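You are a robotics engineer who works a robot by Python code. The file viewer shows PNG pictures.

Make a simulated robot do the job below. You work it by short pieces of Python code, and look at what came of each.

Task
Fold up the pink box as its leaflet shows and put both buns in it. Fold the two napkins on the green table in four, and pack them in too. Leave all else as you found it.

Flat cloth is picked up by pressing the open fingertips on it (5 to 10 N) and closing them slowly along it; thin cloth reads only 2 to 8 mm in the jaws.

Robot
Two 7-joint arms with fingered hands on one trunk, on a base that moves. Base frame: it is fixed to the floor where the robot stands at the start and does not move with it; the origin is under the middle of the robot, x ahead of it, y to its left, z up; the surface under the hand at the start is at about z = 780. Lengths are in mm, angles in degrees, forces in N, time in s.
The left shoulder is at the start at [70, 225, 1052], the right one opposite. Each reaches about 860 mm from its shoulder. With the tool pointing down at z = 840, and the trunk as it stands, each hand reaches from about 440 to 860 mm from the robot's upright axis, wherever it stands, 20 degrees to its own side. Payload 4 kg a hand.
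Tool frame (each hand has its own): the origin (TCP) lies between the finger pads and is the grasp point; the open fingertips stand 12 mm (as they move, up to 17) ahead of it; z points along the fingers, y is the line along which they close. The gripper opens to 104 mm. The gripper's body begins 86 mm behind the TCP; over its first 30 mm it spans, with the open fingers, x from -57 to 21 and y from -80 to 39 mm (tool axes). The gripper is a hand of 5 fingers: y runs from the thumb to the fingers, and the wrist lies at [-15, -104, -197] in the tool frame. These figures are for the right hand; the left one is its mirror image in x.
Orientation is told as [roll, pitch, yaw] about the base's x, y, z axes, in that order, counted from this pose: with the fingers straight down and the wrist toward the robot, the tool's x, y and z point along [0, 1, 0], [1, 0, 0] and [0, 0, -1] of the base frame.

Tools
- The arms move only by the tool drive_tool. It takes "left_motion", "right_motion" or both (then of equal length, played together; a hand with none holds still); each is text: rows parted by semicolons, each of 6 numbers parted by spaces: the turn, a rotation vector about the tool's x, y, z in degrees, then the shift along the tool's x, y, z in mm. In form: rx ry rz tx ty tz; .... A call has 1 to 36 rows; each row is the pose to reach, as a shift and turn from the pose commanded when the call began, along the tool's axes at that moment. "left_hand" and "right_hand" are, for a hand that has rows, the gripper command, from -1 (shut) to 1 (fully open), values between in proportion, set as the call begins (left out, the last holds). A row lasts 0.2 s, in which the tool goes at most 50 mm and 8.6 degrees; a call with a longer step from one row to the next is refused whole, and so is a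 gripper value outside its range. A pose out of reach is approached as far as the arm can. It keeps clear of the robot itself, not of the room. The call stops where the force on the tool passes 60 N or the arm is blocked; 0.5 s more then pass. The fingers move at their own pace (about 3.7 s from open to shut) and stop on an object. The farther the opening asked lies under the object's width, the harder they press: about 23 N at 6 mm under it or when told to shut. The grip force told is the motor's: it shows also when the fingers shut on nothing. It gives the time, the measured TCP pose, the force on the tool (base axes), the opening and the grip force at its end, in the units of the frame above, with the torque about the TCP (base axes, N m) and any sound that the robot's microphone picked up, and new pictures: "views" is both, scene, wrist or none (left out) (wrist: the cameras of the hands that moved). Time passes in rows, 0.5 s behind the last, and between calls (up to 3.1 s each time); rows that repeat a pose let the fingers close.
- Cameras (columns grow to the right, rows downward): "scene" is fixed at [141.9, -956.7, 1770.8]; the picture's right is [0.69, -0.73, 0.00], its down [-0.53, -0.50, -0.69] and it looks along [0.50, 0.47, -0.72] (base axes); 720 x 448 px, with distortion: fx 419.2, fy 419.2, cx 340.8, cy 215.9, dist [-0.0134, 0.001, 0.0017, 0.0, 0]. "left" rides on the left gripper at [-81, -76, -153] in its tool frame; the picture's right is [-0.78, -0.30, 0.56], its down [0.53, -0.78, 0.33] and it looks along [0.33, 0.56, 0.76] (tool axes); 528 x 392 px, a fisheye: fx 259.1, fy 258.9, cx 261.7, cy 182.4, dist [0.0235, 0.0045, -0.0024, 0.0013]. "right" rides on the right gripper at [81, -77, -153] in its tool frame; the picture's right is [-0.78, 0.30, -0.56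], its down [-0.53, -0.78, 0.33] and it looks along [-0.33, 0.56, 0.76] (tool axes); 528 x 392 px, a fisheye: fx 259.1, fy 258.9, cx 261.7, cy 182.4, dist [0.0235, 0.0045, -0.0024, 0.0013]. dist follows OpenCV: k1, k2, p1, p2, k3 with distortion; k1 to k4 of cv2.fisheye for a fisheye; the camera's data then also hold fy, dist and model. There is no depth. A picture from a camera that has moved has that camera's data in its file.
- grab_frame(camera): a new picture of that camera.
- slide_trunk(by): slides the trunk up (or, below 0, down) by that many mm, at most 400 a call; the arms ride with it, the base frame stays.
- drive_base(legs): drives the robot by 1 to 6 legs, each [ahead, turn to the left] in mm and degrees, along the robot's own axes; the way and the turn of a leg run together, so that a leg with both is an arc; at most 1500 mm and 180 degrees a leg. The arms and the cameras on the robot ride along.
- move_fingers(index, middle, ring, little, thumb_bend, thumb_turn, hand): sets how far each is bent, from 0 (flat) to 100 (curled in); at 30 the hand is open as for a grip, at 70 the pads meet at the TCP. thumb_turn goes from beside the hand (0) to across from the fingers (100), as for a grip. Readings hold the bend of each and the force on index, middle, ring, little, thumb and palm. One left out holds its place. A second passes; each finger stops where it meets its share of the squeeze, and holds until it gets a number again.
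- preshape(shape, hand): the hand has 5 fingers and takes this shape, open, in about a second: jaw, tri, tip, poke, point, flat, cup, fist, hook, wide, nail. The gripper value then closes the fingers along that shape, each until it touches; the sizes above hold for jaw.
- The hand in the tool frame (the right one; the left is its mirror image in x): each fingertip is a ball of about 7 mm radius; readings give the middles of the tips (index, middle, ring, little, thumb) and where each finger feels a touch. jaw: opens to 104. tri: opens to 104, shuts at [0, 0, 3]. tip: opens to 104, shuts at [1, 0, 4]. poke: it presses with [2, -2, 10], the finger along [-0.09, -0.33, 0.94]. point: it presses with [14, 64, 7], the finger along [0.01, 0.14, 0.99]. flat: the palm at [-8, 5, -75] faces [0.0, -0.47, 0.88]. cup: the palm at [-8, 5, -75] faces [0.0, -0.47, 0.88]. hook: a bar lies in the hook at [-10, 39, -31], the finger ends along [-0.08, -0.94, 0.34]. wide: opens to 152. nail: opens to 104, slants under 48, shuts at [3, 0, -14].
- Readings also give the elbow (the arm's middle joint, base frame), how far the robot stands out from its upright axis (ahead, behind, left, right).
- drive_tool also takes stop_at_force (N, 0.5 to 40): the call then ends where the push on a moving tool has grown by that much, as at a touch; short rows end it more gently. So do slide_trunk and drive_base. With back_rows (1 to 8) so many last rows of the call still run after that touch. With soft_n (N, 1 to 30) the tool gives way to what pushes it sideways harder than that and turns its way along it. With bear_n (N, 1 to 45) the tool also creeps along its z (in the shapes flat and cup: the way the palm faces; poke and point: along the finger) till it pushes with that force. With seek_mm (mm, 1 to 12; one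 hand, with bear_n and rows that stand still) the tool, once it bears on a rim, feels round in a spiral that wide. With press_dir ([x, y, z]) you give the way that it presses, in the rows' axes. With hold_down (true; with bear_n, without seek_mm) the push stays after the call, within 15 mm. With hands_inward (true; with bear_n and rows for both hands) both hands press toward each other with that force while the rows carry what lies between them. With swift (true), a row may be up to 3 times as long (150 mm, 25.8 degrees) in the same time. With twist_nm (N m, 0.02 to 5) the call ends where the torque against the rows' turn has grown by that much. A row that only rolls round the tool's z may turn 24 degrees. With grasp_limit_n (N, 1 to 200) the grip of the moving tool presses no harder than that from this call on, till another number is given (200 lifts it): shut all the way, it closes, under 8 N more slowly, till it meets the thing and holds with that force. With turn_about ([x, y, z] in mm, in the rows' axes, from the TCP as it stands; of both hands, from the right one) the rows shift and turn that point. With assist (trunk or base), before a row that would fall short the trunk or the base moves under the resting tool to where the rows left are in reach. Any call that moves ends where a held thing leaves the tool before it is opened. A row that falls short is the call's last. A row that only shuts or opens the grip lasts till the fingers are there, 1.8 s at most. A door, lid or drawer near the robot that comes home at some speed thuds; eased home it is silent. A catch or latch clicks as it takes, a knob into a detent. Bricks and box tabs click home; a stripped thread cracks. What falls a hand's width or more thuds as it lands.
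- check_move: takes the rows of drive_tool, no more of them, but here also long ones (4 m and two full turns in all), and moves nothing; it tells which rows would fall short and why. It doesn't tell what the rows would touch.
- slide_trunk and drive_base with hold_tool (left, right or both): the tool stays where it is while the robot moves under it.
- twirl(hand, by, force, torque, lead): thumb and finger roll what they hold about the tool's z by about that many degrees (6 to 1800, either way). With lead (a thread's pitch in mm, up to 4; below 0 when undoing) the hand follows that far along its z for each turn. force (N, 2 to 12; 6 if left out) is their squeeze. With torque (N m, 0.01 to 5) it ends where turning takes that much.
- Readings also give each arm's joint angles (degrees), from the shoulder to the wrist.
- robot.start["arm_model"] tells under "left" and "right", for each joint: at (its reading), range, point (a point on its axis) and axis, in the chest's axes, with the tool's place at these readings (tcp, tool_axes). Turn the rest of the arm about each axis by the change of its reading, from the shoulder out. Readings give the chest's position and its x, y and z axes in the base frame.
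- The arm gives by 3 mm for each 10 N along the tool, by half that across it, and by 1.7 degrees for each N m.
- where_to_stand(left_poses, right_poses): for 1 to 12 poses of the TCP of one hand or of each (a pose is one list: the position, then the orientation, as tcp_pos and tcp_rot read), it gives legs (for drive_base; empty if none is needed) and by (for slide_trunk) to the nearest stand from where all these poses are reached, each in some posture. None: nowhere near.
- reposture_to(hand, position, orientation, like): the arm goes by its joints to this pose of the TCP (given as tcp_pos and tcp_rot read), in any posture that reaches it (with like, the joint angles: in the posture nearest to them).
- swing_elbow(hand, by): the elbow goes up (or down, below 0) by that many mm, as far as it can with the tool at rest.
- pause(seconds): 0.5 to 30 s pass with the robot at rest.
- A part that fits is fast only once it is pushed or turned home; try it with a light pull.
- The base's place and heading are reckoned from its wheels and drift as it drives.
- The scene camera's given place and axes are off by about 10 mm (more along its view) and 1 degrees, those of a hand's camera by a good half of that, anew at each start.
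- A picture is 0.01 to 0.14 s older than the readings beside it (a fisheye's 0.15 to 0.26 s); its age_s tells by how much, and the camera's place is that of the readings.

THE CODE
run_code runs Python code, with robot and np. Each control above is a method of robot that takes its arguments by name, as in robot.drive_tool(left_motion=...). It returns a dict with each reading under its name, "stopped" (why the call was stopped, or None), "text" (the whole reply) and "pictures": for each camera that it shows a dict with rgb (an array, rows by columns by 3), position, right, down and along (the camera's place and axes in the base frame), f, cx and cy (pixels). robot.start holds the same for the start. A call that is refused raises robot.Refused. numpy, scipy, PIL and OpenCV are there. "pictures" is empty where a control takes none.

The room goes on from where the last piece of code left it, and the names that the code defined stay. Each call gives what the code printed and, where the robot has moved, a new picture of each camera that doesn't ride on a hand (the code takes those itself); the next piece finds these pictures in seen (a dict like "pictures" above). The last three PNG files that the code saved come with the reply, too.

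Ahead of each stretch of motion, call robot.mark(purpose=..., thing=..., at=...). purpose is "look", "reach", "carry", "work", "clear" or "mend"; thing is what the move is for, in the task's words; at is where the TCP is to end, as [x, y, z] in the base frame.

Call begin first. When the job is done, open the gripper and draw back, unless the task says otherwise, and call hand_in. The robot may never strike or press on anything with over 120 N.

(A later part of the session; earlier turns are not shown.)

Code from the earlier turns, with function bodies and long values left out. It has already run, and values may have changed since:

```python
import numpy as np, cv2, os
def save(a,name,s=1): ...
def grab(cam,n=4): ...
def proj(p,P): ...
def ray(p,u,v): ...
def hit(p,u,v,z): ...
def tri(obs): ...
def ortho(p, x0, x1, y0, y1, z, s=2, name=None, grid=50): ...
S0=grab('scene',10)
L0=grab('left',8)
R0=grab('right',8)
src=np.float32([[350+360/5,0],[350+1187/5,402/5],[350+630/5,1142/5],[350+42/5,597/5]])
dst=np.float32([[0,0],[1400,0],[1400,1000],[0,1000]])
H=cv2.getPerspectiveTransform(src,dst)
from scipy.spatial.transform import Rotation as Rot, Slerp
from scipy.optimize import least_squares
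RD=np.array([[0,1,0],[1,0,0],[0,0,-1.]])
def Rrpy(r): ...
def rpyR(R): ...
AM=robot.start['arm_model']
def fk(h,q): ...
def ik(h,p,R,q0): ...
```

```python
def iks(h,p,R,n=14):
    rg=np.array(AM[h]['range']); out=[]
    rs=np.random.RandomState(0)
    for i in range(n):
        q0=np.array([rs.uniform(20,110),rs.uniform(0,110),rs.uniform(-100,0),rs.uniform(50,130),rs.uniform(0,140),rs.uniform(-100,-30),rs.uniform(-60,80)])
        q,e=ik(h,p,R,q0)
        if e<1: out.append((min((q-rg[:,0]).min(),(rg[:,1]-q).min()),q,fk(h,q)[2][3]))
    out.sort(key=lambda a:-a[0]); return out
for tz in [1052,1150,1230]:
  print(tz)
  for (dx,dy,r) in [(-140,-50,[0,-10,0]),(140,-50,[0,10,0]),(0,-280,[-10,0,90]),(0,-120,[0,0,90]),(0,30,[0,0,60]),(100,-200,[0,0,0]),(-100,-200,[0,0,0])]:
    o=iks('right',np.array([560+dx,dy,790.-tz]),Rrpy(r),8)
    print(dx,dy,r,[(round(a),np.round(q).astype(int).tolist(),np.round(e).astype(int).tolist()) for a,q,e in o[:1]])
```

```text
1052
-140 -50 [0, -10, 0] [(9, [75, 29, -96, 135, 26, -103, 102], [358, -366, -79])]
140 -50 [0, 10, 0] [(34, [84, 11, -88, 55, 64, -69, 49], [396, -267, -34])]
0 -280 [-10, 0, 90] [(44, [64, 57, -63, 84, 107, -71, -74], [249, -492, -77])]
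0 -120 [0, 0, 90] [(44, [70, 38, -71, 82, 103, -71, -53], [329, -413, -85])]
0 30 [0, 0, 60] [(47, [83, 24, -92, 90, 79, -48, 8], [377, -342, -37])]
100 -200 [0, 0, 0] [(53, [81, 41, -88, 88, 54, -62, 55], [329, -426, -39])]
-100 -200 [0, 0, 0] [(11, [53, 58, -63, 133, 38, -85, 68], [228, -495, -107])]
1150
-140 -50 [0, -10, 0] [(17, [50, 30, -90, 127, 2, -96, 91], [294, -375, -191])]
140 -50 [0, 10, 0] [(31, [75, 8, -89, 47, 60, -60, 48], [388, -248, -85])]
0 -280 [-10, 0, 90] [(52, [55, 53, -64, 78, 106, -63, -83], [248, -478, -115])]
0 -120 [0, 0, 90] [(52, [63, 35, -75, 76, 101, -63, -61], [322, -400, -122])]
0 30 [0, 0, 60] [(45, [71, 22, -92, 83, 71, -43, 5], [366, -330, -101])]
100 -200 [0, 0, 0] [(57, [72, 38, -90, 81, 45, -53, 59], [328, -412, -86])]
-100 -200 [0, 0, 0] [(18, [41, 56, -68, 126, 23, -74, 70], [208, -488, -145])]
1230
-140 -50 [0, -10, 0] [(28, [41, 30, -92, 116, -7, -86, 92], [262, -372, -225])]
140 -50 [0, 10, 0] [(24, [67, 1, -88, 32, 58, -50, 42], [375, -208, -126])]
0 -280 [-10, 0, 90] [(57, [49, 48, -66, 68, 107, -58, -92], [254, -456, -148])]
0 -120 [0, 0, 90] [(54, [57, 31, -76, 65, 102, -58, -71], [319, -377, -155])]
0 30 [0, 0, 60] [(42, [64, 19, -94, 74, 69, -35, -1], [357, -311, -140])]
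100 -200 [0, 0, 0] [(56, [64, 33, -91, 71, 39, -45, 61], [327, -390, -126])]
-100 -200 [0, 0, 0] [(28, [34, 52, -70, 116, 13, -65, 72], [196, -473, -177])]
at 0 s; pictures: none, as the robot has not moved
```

```python
def show(r,hs=('left','right'),extra=False):
    print('t',r['time_s'],'stopped:',r['stopped'])
    for h in hs:
        print(' ',h,r[h+'_tcp_pos'],r[h+'_tcp_rot'],'F',r[h+'_wrist_force'],'w',r[h+'_grip_width'],'gf',r[h+'_grip_force'],'ff',r[h+'_finger forces'])
        if extra: print('    tips',r[h+'_fingertips'],'bend',r[h+'_bend'],'q',r[h+'_joint angles'],'elb',r[h+'_elbow'])
    known=('time_s','left_','right_','trunk travel','robot x','stands out','chest ')
    for l in r['text'].split('\n'):
        if l.strip() and not l.startswith(known): print('  >',l)
robot.mark(purpose='reach',thing='pink box',at=[520,-565,1100])
r=robot.slide_trunk(by=120); show(r)
r=robot.drive_base(legs=[[0,85.6],[-589,0],[0,-83.3]]); show(r,extra=True); print(r['text'])
ST=r
S1=grab('scene',8);L1=grab('left',8);R1=grab('right',8)
save(L1['rgb'],'l.png',2);save(R1['rgb'],'r.png',2)
```

```text
t 2.1 stopped: None
  left [578.2, 22.8, 1121.4] [0.2, 0.1, 0.1] F [0.8, -1.9, 1.1] w 103.7 gf 0.1 ff [0.1, 0.0, 0.0, 0.1, 0.0, 0.0]
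  right [408.0, -376.4, 1099.0] [0.0, 0.0, 0.1] F [0.1, 2.2, -0.9] w 103.7 gf 0.1 ff [0.0, 0.0, 0.1, 0.0, 0.1, 0.0]
t 12.7 stopped: None
  left [547.1, -562.7, 1122.7] [0.2, 0.0, 0.0] F [1.1, -2.1, 1.8] w 103.7 gf 0.2 ff [0.1, 0.0, 0.0, 0.1, 0.0, 0.0]
    tips [[-6.3, 57.7, 3.8], [10.7, 59.3, 4.3], [28.2, 60.0, 0.0], [43.0, 56.8, -19.5], [-0.5, -59.4, 2.7]] bend [30.0, 30.0, 30.0, 30.0, 30.0, 97.0] q [97.5, 19.6, -73.4, 93.4, 62.5, -97.0, 68.0] elb [354.0, -269.0, 1219.0]
  right [377.5, -962.5, 1100.2] [0.0, -0.1, 0.0] F [0.5, 1.0, -1.5] w 103.7 gf 0.0 ff [0.1, 0.0, 0.0, 0.1, 0.0, 0.0]
    tips [[6.4, 58.2, 3.4], [-11.5, 59.3, 4.4], [-27.9, 59.6, 0.2], [-43.2, 55.7, -18.9], [0.1, -59.0, 1.6]] bend [30.0, 30.0, 30.0, 30.0, 30.0, 97.0] q [18.1, 134.8, -17.9, 128.8, 110.2, -34.9, 28.6] elb [-14.0, -1049.0, 1394.0]
time_s: 12.7
left_tcp_pos: [547.1, -562.7, 1122.7]
left_tcp_rot: [0.2, 0.0, 0.0]
left_wrist_force: [1.1, -2.1, 1.8]
left_moment: [0.29, 0.21, 0.08]
left_grip_width: 103.7
left_grip_force: 0.2
left_shape: jaw
left_bend: [30.0, 30.0, 30.0, 30.0, 30.0, 97.0]
left_finger forces: [0.1, 0.0, 0.0, 0.1, 0.0, 0.0]
left_fingertips: [[-6.3, 57.7, 3.8], [10.7, 59.3, 4.3], [28.2, 60.0, 0.0], [43.0, 56.8, -19.5], [-0.5, -59.4, 2.7]]
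left_joint angles: [97.5, 19.6, -73.4, 93.4, 62.5, -97.0, 68.0]
left_elbow: [354.0, -269.0, 1219.0]
right_tcp_pos: [377.5, -962.5, 1100.2]
right_tcp_rot: [0.0, -0.1, 0.0]
right_wrist_force: [0.5, 1.0, -1.5]
right_moment: [-0.15, -0.02, -0.07]
right_grip_width: 103.7
right_grip_force: 0.0
right_shape: jaw
right_bend: [30.0, 30.0, 30.0, 30.0, 30.0, 97.0]
right_finger forces: [0.1, 0.0, 0.0, 0.1, 0.0, 0.0]
right_fingertips: [[6.4, 58.2, 3.4], [-11.5, 59.3, 4.4], [-27.9, 59.6, 0.2], [-43.2, 55.7, -18.9], [0.1, -59.0, 1.6]]
right_joint angles: [18.1, 134.8, -17.9, 128.8, 110.2, -34.9, 28.6]
right_elbow: [-14.0, -1049.0, 1394.0]
trunk travel left (down, up): [-667.0, 273.0]
robot x, y, heading: [-31.1, -589.5, -0.1]
stands out: [650.0, 270.0, 390.0, 540.0]
chest position: [-30.1, -585.6, 1171.7]
chest axes: [[1.0, -0.0011, -0.0002], [0.0011, 1.0, -0.0002], [0.0002, 0.0002, 1.0]]
at 13 s; pictures: scene, l.png, r.png
```

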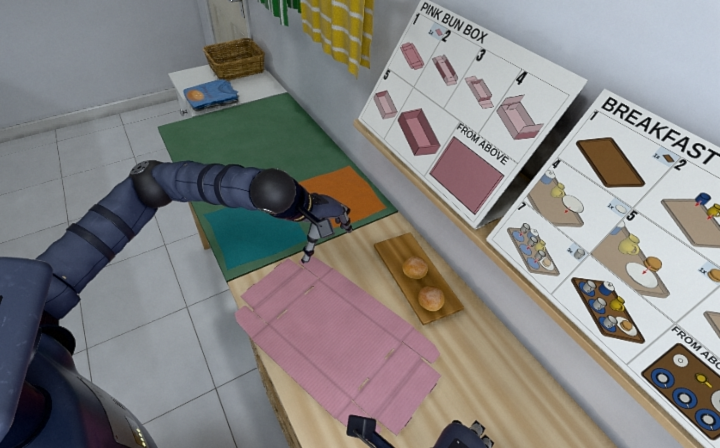

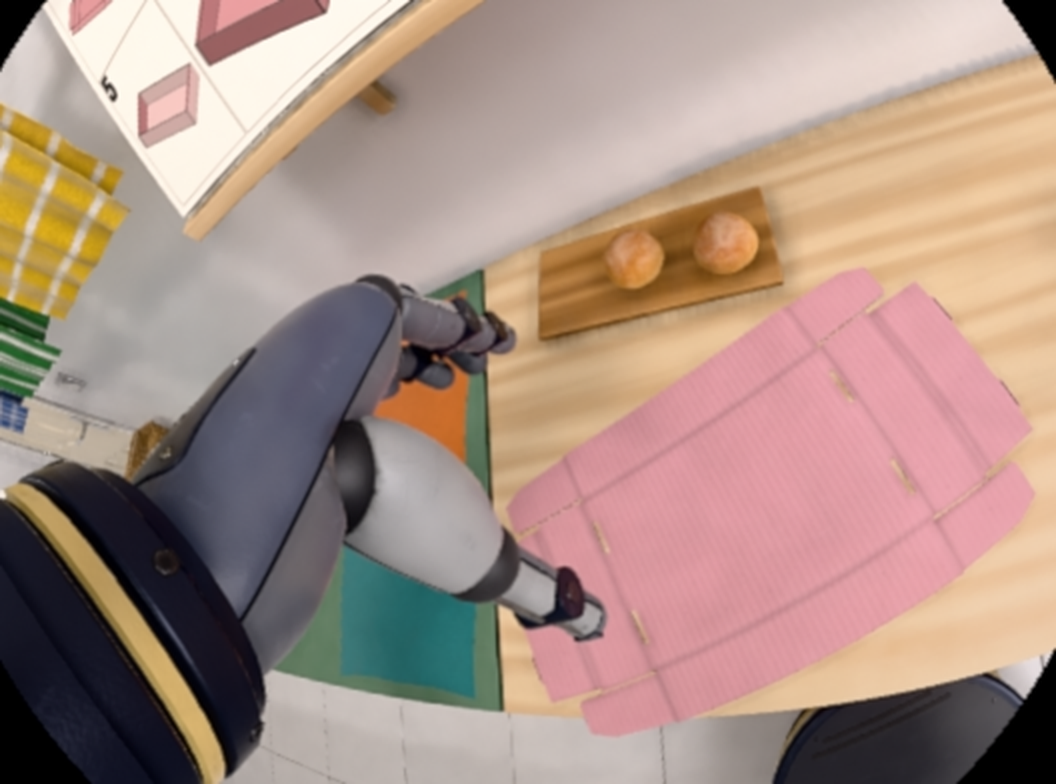

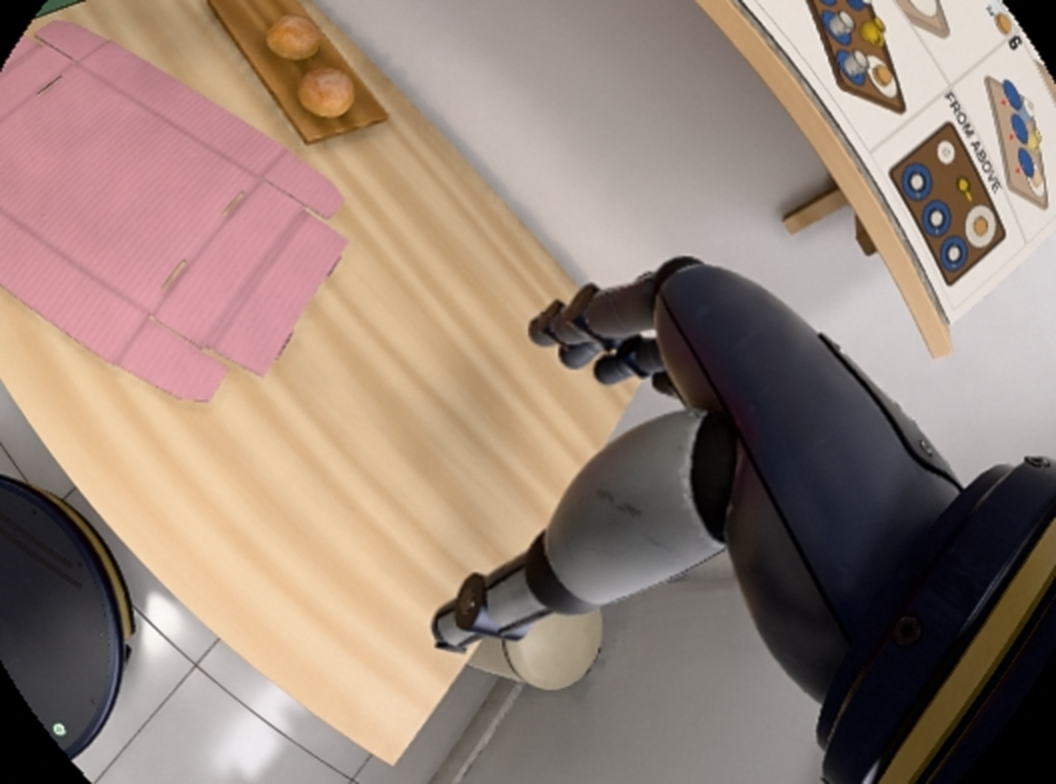

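```python
ortho(S1,330,720,-880,-260,778,2.4,'a.png');ortho(R1,330,720,-880,-260,778,2.4,'b.png');ortho(L1,330,720,-880,-260,778,2.4,'c.png')
```

```text
at 13 s; pictures: a.png, b.png, c.png
```

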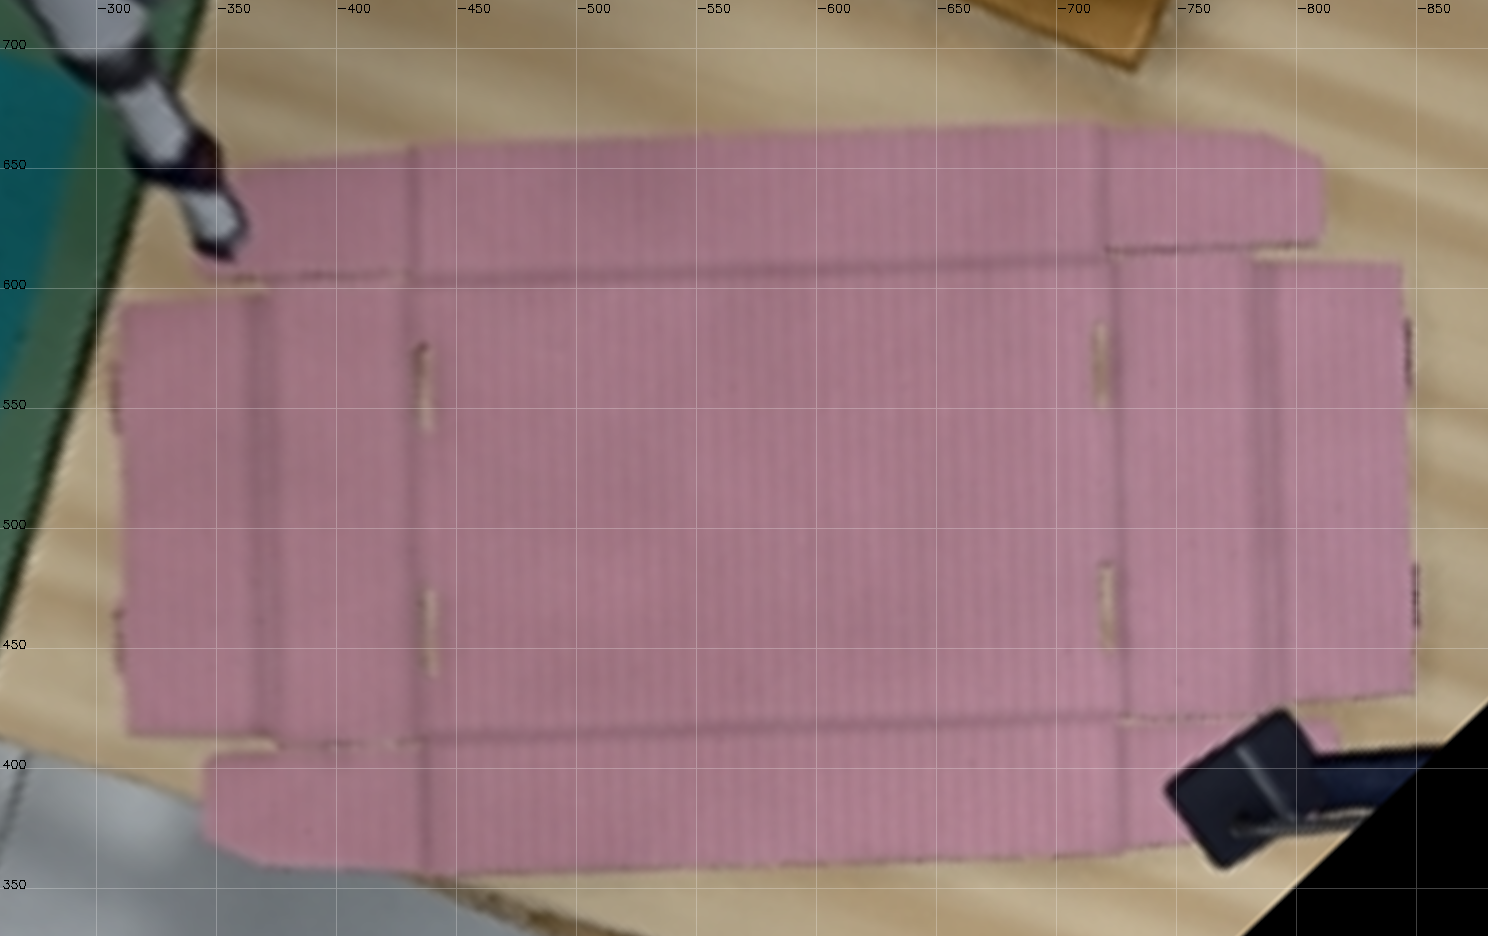

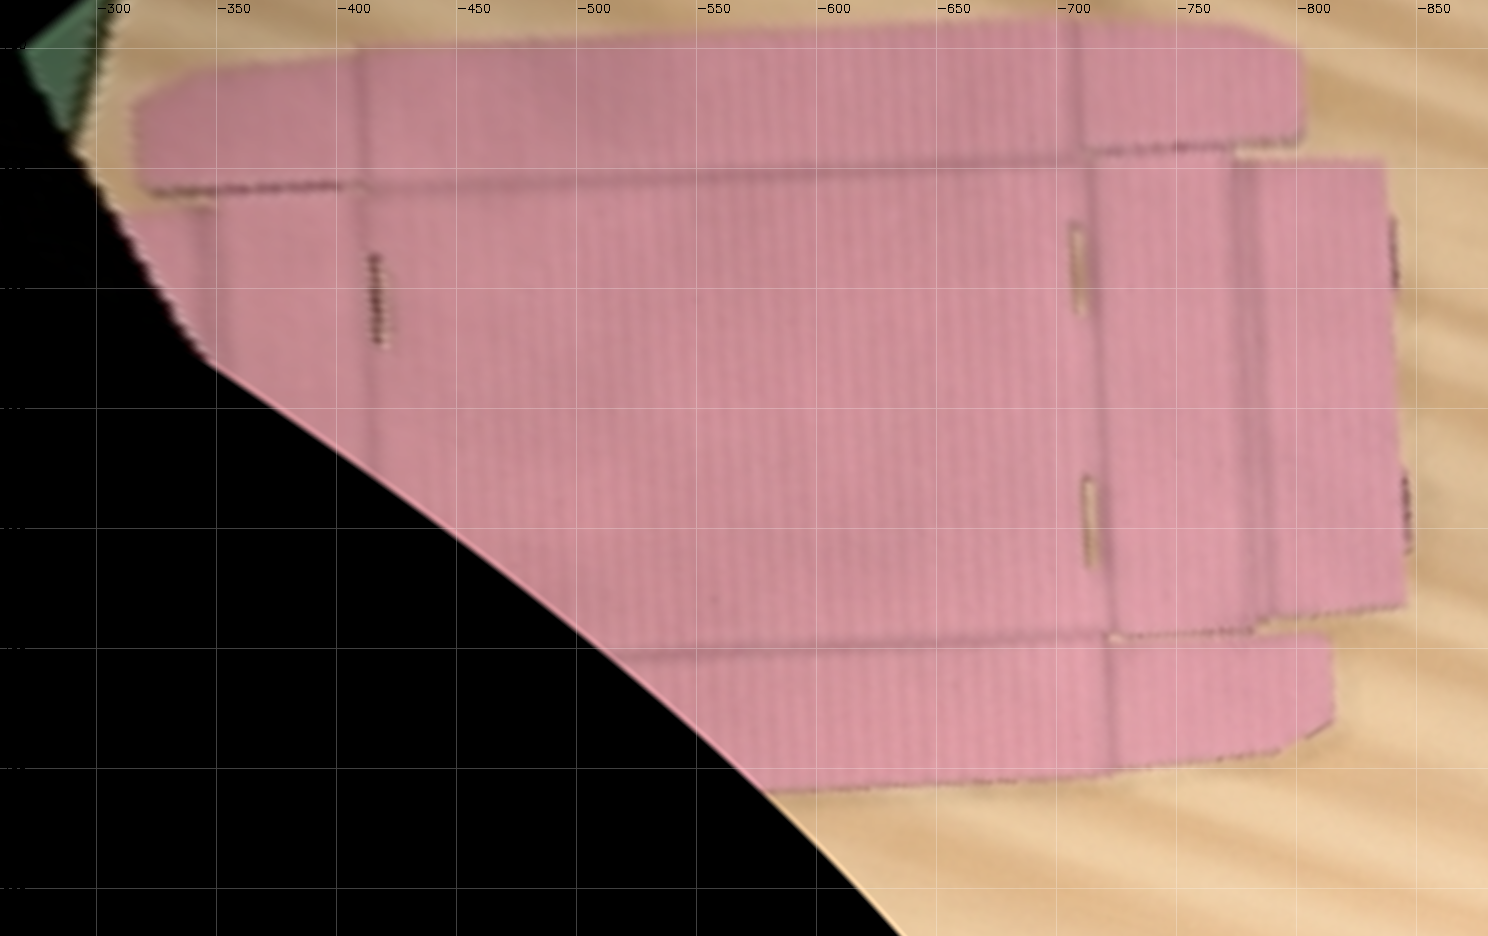

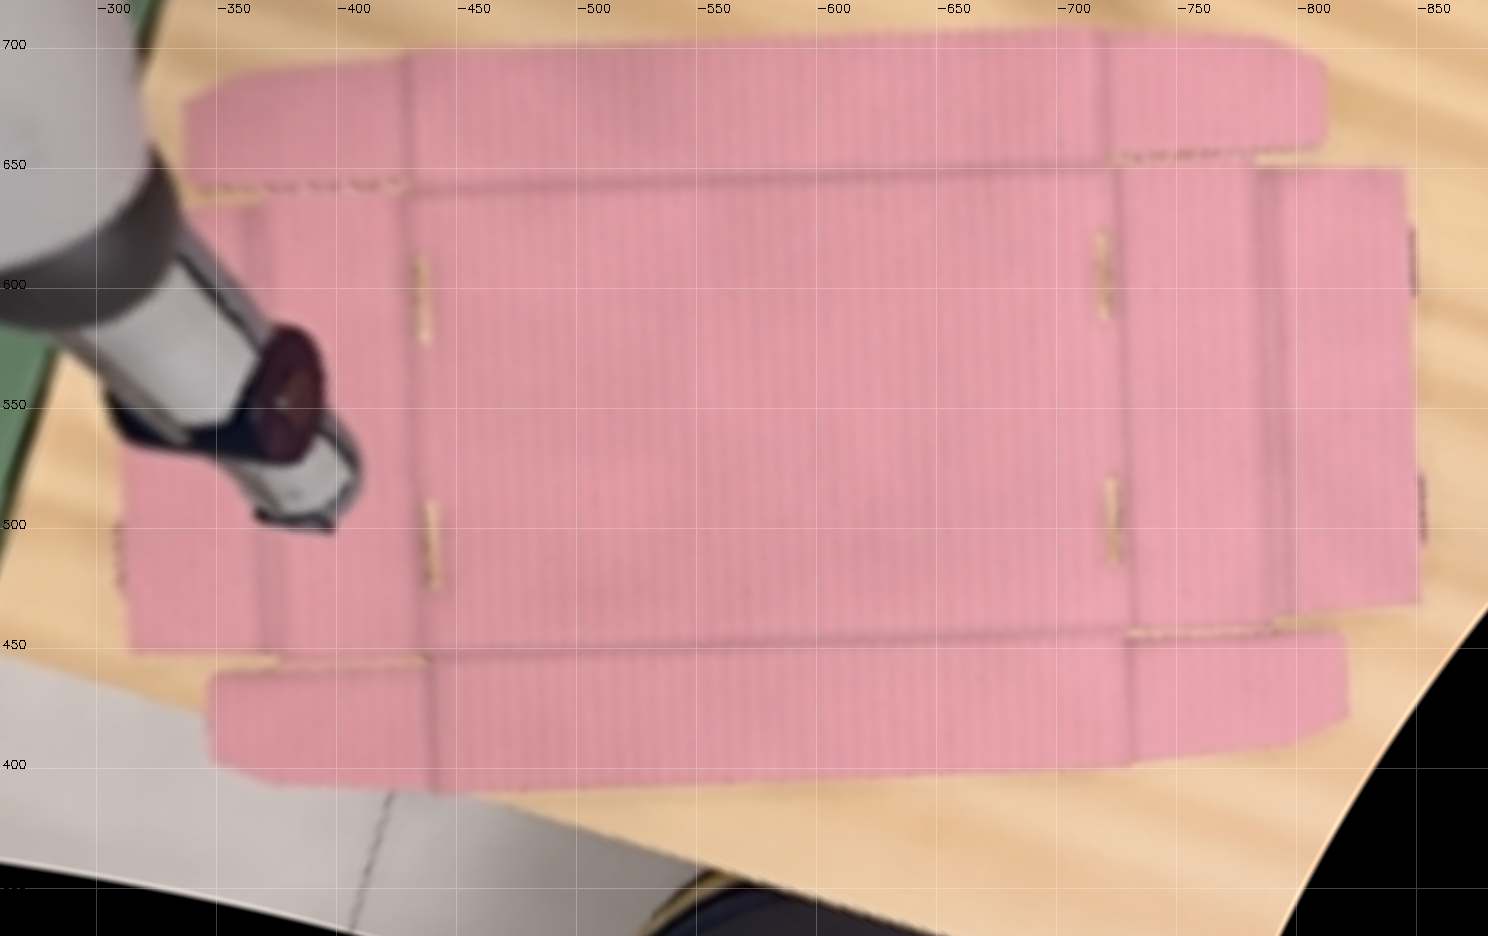

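```python
from scipy.interpolate import PchipInterpolator
from scipy.ndimage import gaussian_filter1d
def cur(h): return np.array(ST[h+'_tcp_pos'],float),Rrpy(ST[h+'_tcp_rot'])
def asR(r): 
    r=np.asarray(r,float); return r if r.shape==(3,3) else Rrpy(r)
def rows(h,poses,base=None):
    p0,R0=base or cur(h); out=[]
    for p,R in poses:
        rv=np.degrees(Rot.from_matrix(R0.T@asR(R)).as_rotvec()); t=R0.T@(np.asarray(p,float)-p0)
        out.append(' '.join('%.2f'%x for x in np.r_[rv,t]))
    return '; '.join(out)
def dense(h,wps,rnd=0,start=None):
    p0,R0=start or cur(h); P=[p0];Rs=[R0]
    for p,R in wps: P.append(np.asarray(p,float)); Rs.append(Rs[-1] if R is None else asR(R))
    dp=[];dq=[]
    for i in range(len(P)-1):
        ang=np.degrees(Rot.from_matrix(Rs[i].T@Rs[i+1]).magnitude())
        n=max(2,int(max(np.linalg.norm(P[i+1]-P[i]),ang*5.5)*2))
        s=np.arange(n)/n; dp.append(P[i]+s[:,None]*(P[i+1]-P[i]))
        dq.append(Slerp([0,1],Rot.from_matrix([Rs[i],Rs[i+1]]))(s).as_quat())
    dp=np.vstack(dp+[P[-1][None]]);dq=np.vstack(dq+[Rot.from_matrix(Rs[-1]).as_quat()[None]])
    for i in range(1,len(dq)):
        if dq[i]@dq[i-1]<0: dq[i]*=-1
    if rnd:
        k=int(rnd*8)
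        dp=gaussian_filter1d(np.pad(dp,((k,k),(0,0)),'edge'),rnd*2,axis=0,mode='nearest');dq=gaussian_filter1d(np.pad(dq,((k,k),(0,0)),'edge'),rnd*2,axis=0,mode='nearest')
    Rq=Rot.from_quat(dq)
    ds=np.maximum(np.linalg.norm(np.diff(dp,axis=0),axis=1),np.degrees((Rq[:-1].inv()*Rq[1:]).magnitude())*5.8)
    return dp,Rq,np.r_[0,np.cumsum(ds+1e-9)]
def nrows(D,step,ease): return max(1,int(np.ceil(D[2][-1]/step*(1.25 if ease else 1))))
def sample(D,n,ease=True):
    dp,Rq,s=D; t=np.arange(1,n+1)/n
    if ease and n>2:
        a=.2; v=1/(1-a)
        t=np.where(t<a,v*t*t/(2*a),np.where(t>1-a,1-v*(1-t)**2/(2*a),v*(t-a/2)))
    ss=np.clip(t*s[-1],0,s[-1]); P=np.stack([np.interp(ss,s,dp[:,i]) for i in range(3)],1)
    return list(zip(P,Slerp(s,Rq)(ss).as_matrix()))
def plan(left=None,right=None,step=42,rnd=0,ease=True,n=None,hold=0):
    Ds={h:dense(h,w,rnd) for h,w in (('left',left),('right',right)) if w is not None}
    n=n or max(nrows(D,step,ease) for D in Ds.values())
    out={}
    for h,D in Ds.items():
        ps=sample(D,n,ease); out[h+'_motion']=rows(h,ps+[ps[-1]]*hold)
    return out
def upd(r):
    global ST; ST=r; return r
def go(left=None,right=None,step=42,rnd=0,ease=True,n=None,hold=0,extra=False,quiet=False,**kw):
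    m=plan(left,right,step,rnd,ease,n,hold); r=upd(robot.drive_tool(**m,**kw))
    if not quiet: show(r,[h for h in ('left','right') if h+'_motion' in m],extra)
    return r
def chk(left=None,right=None,**k):
    print(robot.check_move(**plan(left,right,**k))['text'])
BOX=dict(c=np.array([550.,-573.]),th=2.0,z=778.)
def B(v,u,z=0):
    t=np.radians(BOX['th']); return np.array([BOX['c'][0]+v*np.cos(t)-u*np.sin(t),BOX['c'][1]+v*np.sin(t)+u*np.cos(t),BOX['z']+z])
robot.mark(purpose='reach',thing='near long wall of the pink box',at=B(-145,-90,90).tolist())
r=upd(robot.preshape(shape='nail',hand='right')); show(r,['right'],True)
chk(left=[(B(0,85,110),[0,0,-80])],right=[(B(-145,-100,110),[0,0,2])])
R2=grab('right',4); save(R2['rgb'],'r.png',2)
```

```text
t 13.6 stopped: None
  right [377.6, -962.5, 1100.1] [0.0, -0.1, 0.1] F [0.3, 0.8, -1.3] w 97.6 gf 0.1 ff [0.1, 0.0, 0.0, 0.0, 0.0, 0.1]
    tips [[0.8, 58.4, 2.8], [-8.6, -3.4, -43.6], [-25.4, -7.6, -52.0], [-35.3, -8.9, -54.7], [0.1, -59.0, 1.6]] bend [31.0, 90.0, 93.0, 92.0, 33.0, 97.0] q [18.2, 134.8, -17.9, 128.8, 110.2, -34.9, 28.6] elb [-13.0, -1049.0, 1395.0]
every row is in reach
left fingertips at the last pose, as now bent (base frame): [[551.0, -547.0, 885.0], [568.0, -545.0, 884.0], [585.0, -543.0, 888.0], [599.0, -537.0, 907.0], [537.0, -430.0, 886.0]]
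right fingertips at the last pose, as now bent (base frame): [[467.0, -676.0, 886.0], [405.0, -687.0, 935.0], [402.0, -703.0, 942.0], [401.0, -714.0, 947.0], [349.0, -680.0, 886.0]]
at 17 s; pictures: scene, r.png
```

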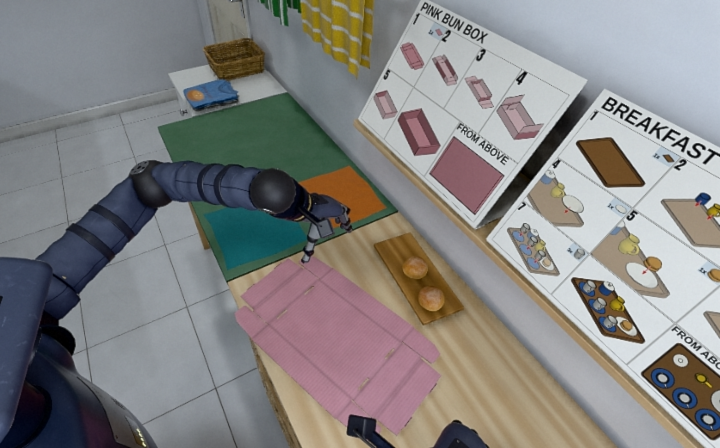

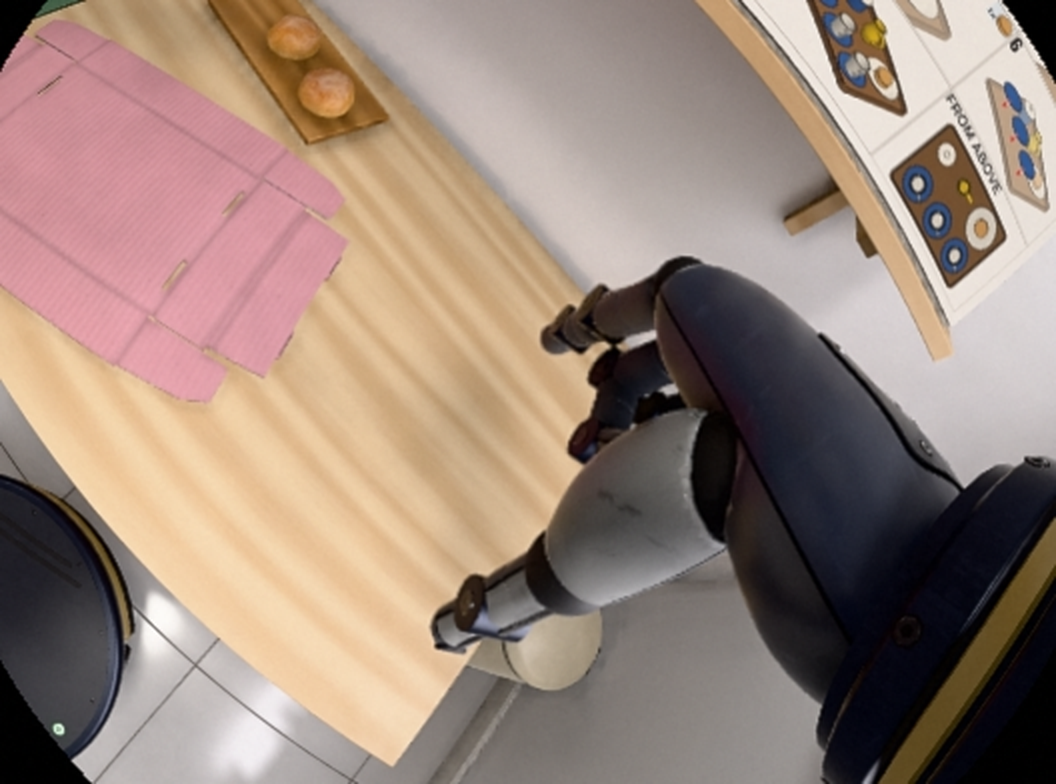

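```python
def gv(w): return float(np.clip(2*w/104-1,-1,1))
r=go(left=[(B(0,85,70),[0,0,-80])],right=[(B(-140,-95,70),[0,0,2])],left_hand=gv(50),right_hand=gv(38),extra=True)
S2=grab('scene',6);L2=grab('left',8);R2=grab('right',8)
save(L2['rgb'],'l.png',2);save(R2['rgb'],'r.png',2)
```

```text
t 23.6 stopped: None
  left [547.2, -488.6, 847.4] [0.1, 0.0, -79.9] F [1.3, -1.6, 1.2] w 49.3 gf 0.0 ff [0.0, 0.0, 0.0, 0.0, 0.1, 0.0]
    tips [[-6.6, 31.8, 3.5], [10.9, 32.1, 4.4], [27.3, 33.6, -0.2], [43.0, 35.3, -11.4], [0.0, -32.5, 3.0]] bend [51.0, 51.0, 50.0, 51.0, 51.0, 100.0] q [66.2, 34.5, -74.2, 78.8, 95.8, -59.7, -45.2] elb [301.0, -190.0, 1063.0]
  right [413.6, -672.7, 848.6] [-0.2, -0.1, 2.0] F [0.6, -1.1, -1.4] w 37.4 gf 0.2 ff [0.0, 0.0, 0.0, 0.0, 0.0, 0.0]
    tips [[0.5, 25.6, -13.9], [-8.9, -4.1, -47.3], [-25.4, -6.4, -55.1], [-36.1, -7.8, -62.1], [2.3, -27.5, -14.8]] bend [66.0, 93.0, 95.0, 96.0, 45.0, 100.0] q [40.0, 33.5, -63.3, 127.1, 17.6, -96.4, 67.5] elb [230.0, -977.9, 959.0]
  > left joints allow a turn about the tool's z of: [120.0, -210.0]
  > right joints allow a turn about the tool's z of: [80.0, -250.0]
at 24 s; pictures: scene, l.png, r.png
```

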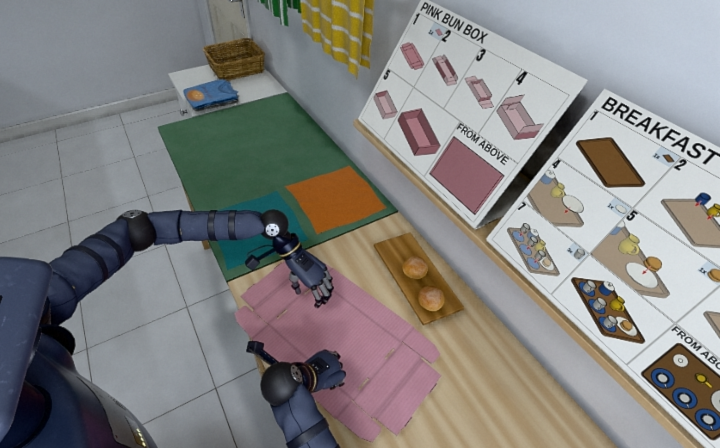

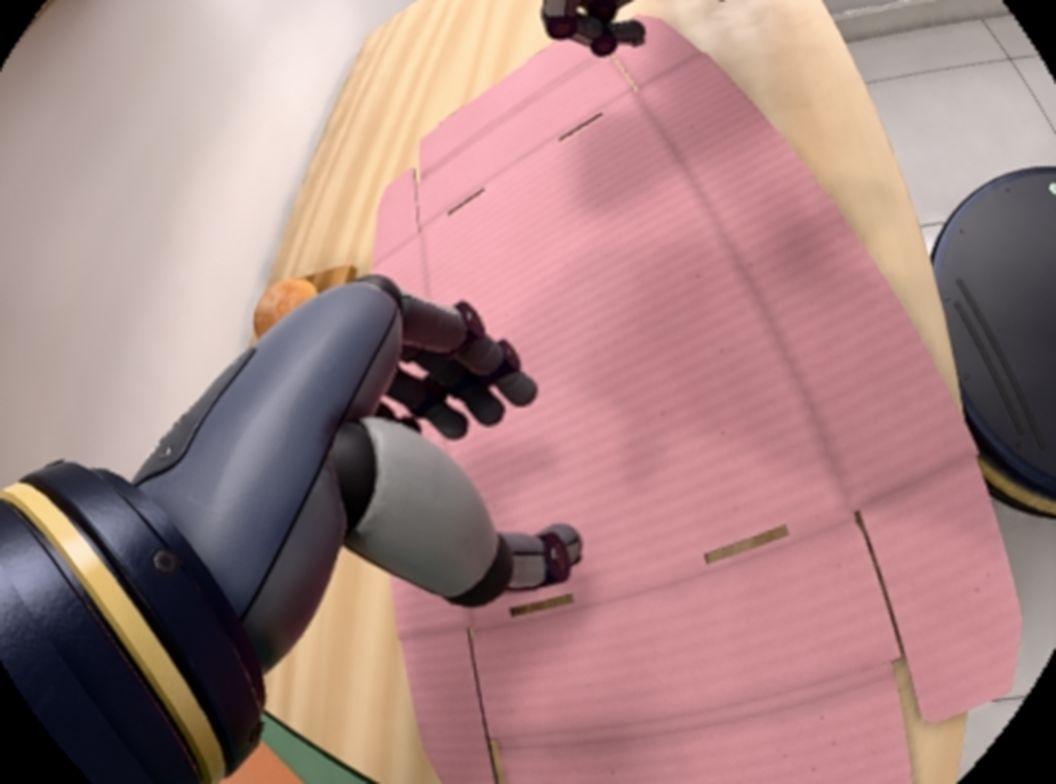

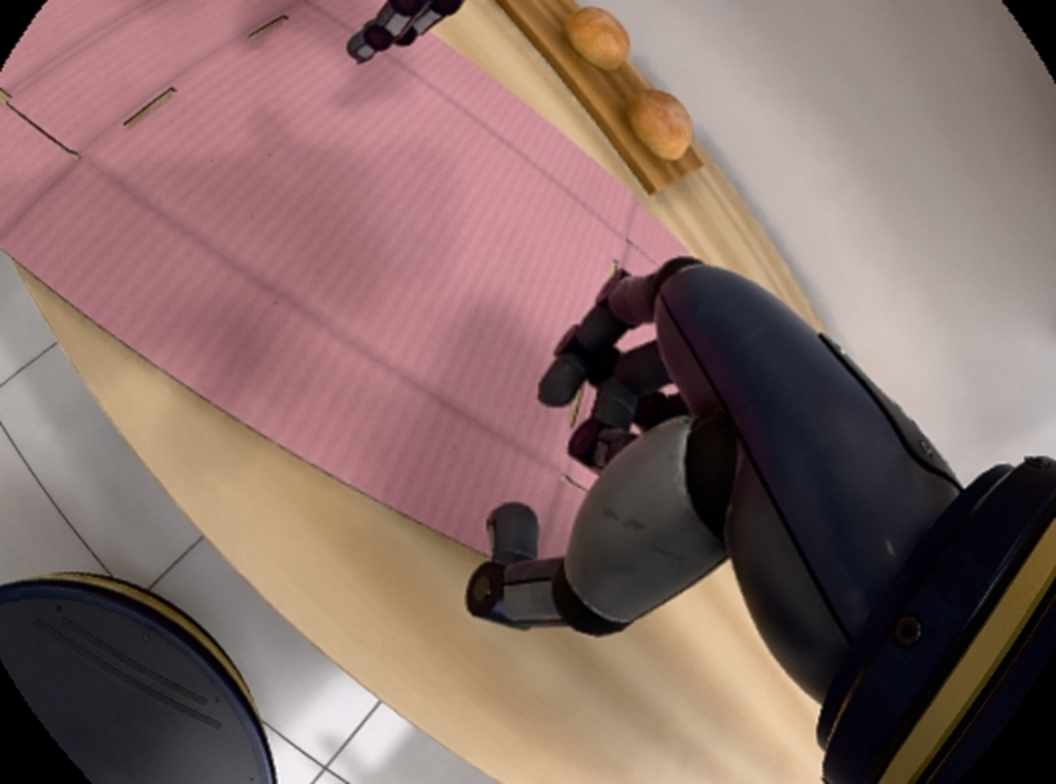

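```python
ortho(R2,330,720,-880,-260,778,2.4,'b.png');ortho(L2,330,720,-880,-260,778,2.4,'c.png')
save(R2['rgb'][150:340,210:340],'a.png',6)
```

```text
at 24 s; pictures: b.png, c.png, a.png
```

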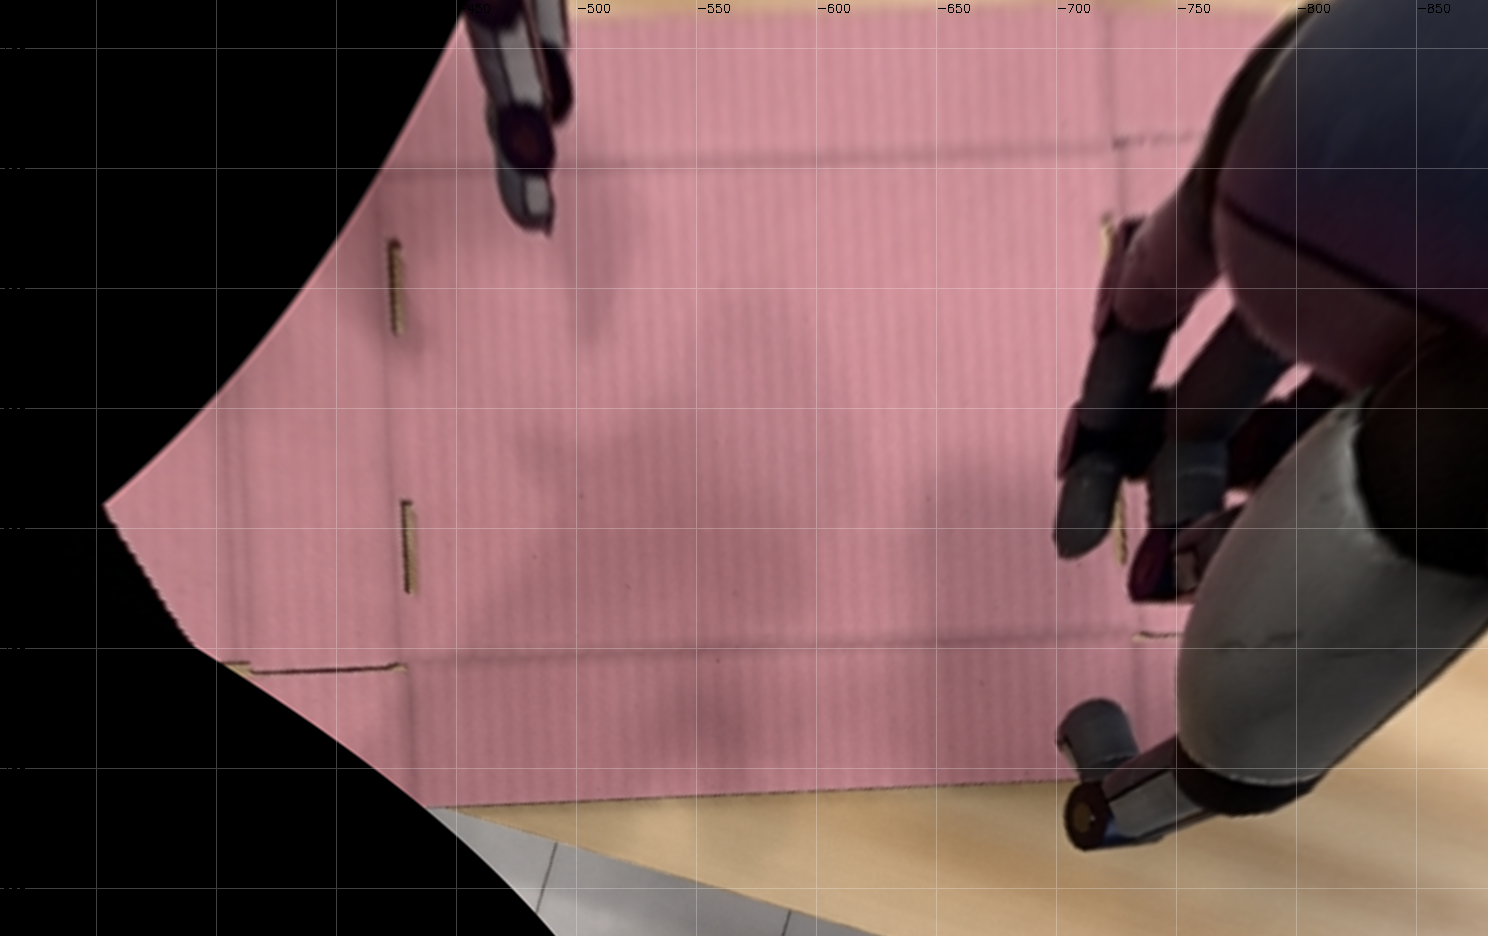

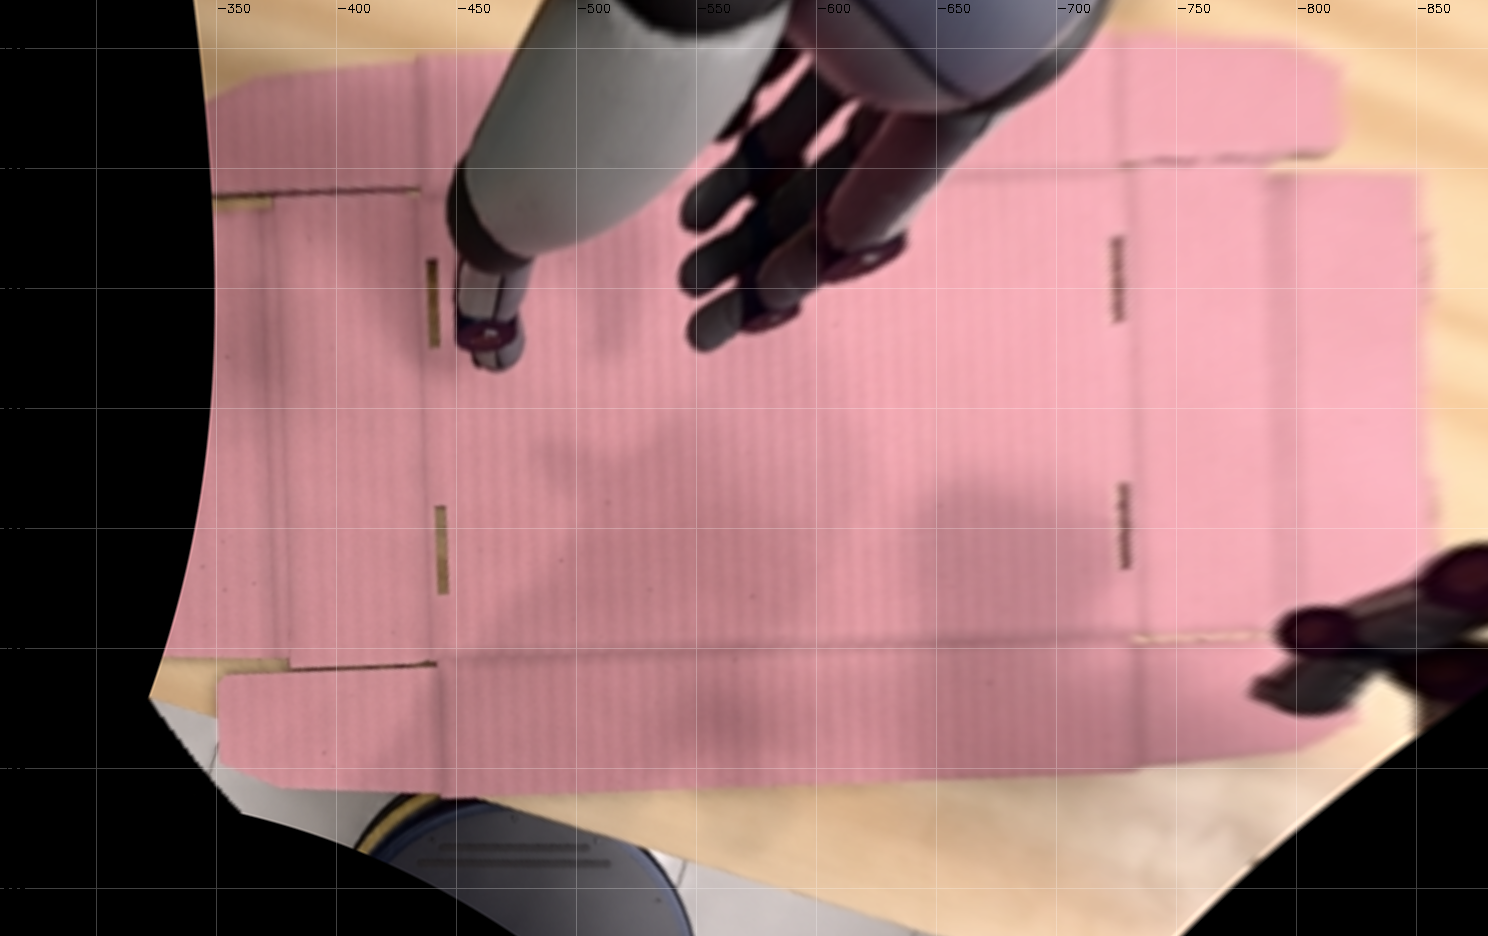

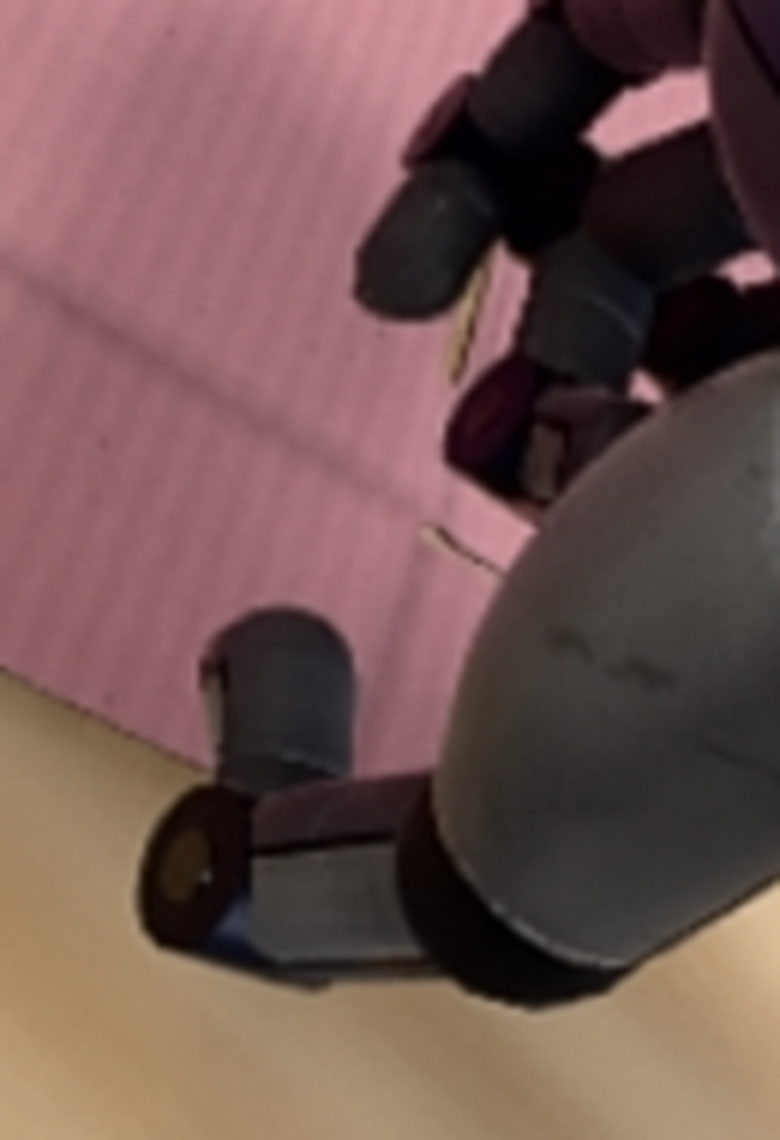

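```python
def o2p(p,c,r,x1=720,y1=-260,s=2.4,z=778): return proj(p,np.array([x1-r/s,y1-c/s,z]))
OB=[]
def add(cam,p,d): 
    for k,(c,r) in d.items(): OB.append((cam,p,k,o2p(p,c,r)))
add('left',L1,dict(sLF=(423,300),sLN=(432,545),sRF=(1103,275),sRN=(1113,520),wLN=(437,795),wRN=(1133,766),eRF=(1405,169),eRN=(1422,603),eLN=(130,652),wLF=(405,54),wRF=(1103,29)))
add('right',R1,dict(sLF=(379,301),sRF=(1077,268),sRN=(1089,522),wRN=(1114,773),eRF=(1384,158),eRN=(1407,607),wRF=(1075,17),wLF=(358,47)))
add('scene',S1,dict(sLF=(424,388),sLN=(429,632),sRF=(1100,364),sRN=(1106,606),wLN=(425,877),wRN=(1121,855),eLF=(121,307),eLN=(128,737),eRF=(1401,263),eRN=(1415,694),wLF=(412,146),wRF=(1100,122)))
add('right',R2,dict(sLF=(396,287),sLN=(408,547),cLN=(406,666),cRN=(1134,637),k1=(581,496),k2=(535,556),k3=(627,587),k4=(718,660),k5=(981,683)))
add('left',L2,dict(sLF=(433,303),sLN=(442,550),sRF=(1118,279),sRN=(1124,526),cLN=(437,664),cRN=(1132,638),k1=(607,503),k2=(561,560),k3=(650,589),k4=(737,659),k5=(991,683),wLN=(443,798),wRN=(1140,771)))
def tipw(st,h,i): return np.array(st[h+'_tcp_pos'])+Rrpy(st[h+'_tcp_rot'])@np.array(st[h+'_fingertips'][i])
FT=[('left',L2,tipw(ST,'left',0),(518/2-.25,388/2-.25)),('left',L2,tipw(ST,'left',1),(487/2-.25,409/2-.25)),('left',L2,tipw(ST,'left',2),(451/2-.25,421/2-.25)),
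    ('right',R2,tipw(ST,'right',0),(210+408/6-.4,150+270/6-.4)),('right',R2,tipw(ST,'right',4),(210+285/6-.4,150+675/6-.4)),
    ('right',R0,tipw(robot.start,'right',0),(200+360/5-.4,110+277/5-.4)),('right',R0,tipw(robot.start,'right',1),(200+434/5-.4,110+335/5-.4)),('right',R0,tipw(robot.start,'right',2),(200+521/5-.4,110+375/5-.4)),
    ('left',L0,tipw(robot.start,'left',0),(170+405/5-.4,120+248/5-.4)),('left',L0,tipw(robot.start,'left',1),(170+333/5-.4,120+300/5-.4)),('left',L0,tipw(robot.start,'left',2),(170+252/5-.4,120+338/5-.4)),
    ('right',R2,tipw(ST,'left',4),(360/2,49/2))]
def corr(p,c):
    q=dict(p); Rm=np.array([p['right'],p['down'],p['along']]).T; U,_,V=np.linalg.svd(Rm); Rm=U@V
    q['position']=p['position']+Rm@c[:3]; R2_=Rm@Rot.from_rotvec(np.radians(c[3:])).as_matrix()
    q['right'],q['down'],q['along']=R2_.T; return q
names=sorted({o[2] for o in OB}); ci={'left':0,'right':1,'scene':2}
x0=np.r_[np.zeros(18),780,np.concatenate([hit(*[(o[1],*o[3]) for o in OB if o[2]==n][0],780)[:2] for n in names])]
def res(x):
    C=x[:18].reshape(3,6);P=x[19:].reshape(-1,2);out=[]
    for cam,p,k,uv in OB: out+=list((proj(corr(p,C[ci[cam]]),np.r_[P[names.index(k)],x[18]])-uv)/.4)
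    for cam,p,X,uv in FT: out+=list((proj(corr(p,C[ci[cam]]),X)-uv)/1.0)
    out+=list(C[0]/[4,4,4,.6,.6,.6])+list(C[1]/[4,4,4,.6,.6,.6])+list(C[2]/[25,25,25,1.5,1.5,1.5])
    return np.array(out)
s=least_squares(res,x0,loss='soft_l1'); x=s.x
CAL={k:x[6*i:6*i+6] for k,i in ci.items()}; print({k:np.round(v,2) for k,v in CAL.items()},x[18],np.std(s.fun))
PT=dict(zip(names,x[19:].reshape(-1,2))); print({k:np.round(v,1).tolist() for k,v in PT.items()})
print(np.round(s.fun[2*len(OB):],1))
```

```text
{'left': array([-1.24, -2.28, -6.56, -0.32,  0.02, -0.11]), 'right': array([ 1.54, -0.08,  3.  , -0.55,  0.44, -0.12]), 'scene': array([24.63,  1.96,  0.79,  1.19, -0.16, -0.72])} 783.4897065040414 4.877114067277702
{'cLN': [440.6, -440.4], 'cRN': [451.9, -733.4], 'eLF': [624.3, -309.3], 'eLN': [443.2, -316.1], 'eRF': [647.2, -846.9], 'eRN': [465.5, -855.1], 'k1': [508.3, -511.0], 'k2': [484.4, -492.1], 'k3': [472.3, -529.0], 'k4': [443.1, -565.3], 'k5': [433.6, -671.4], 'sLF': [591.3, -438.0], 'sLN': [488.3, -442.0], 'sRF': [602.5, -721.7], 'sRN': [499.9, -725.8], 'wLF': [693.2, -430.5], 'wLN': [384.6, -443.1], 'wRF': [705.1, -720.7], 'wRN': [397.3, -734.3]}
[  1.3  -0.9   1.2  -0.7   1.2  -0.1   2.4   0.1  -0.8  -0.3   0.3   0.3
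   0.9  -0.2   0.4   0.    0.6   0.7   0.4  -0.5  -0.6  -0.  -49.9 -31.7
  -0.3  -0.6  -1.6  -0.5   0.   -0.2   0.4  -0.    0.7  -0.9   0.7  -0.2
   1.    0.1   0.    0.8  -0.1  -0.5]
at 24 s; pictures: none, as the robot has not moved
```

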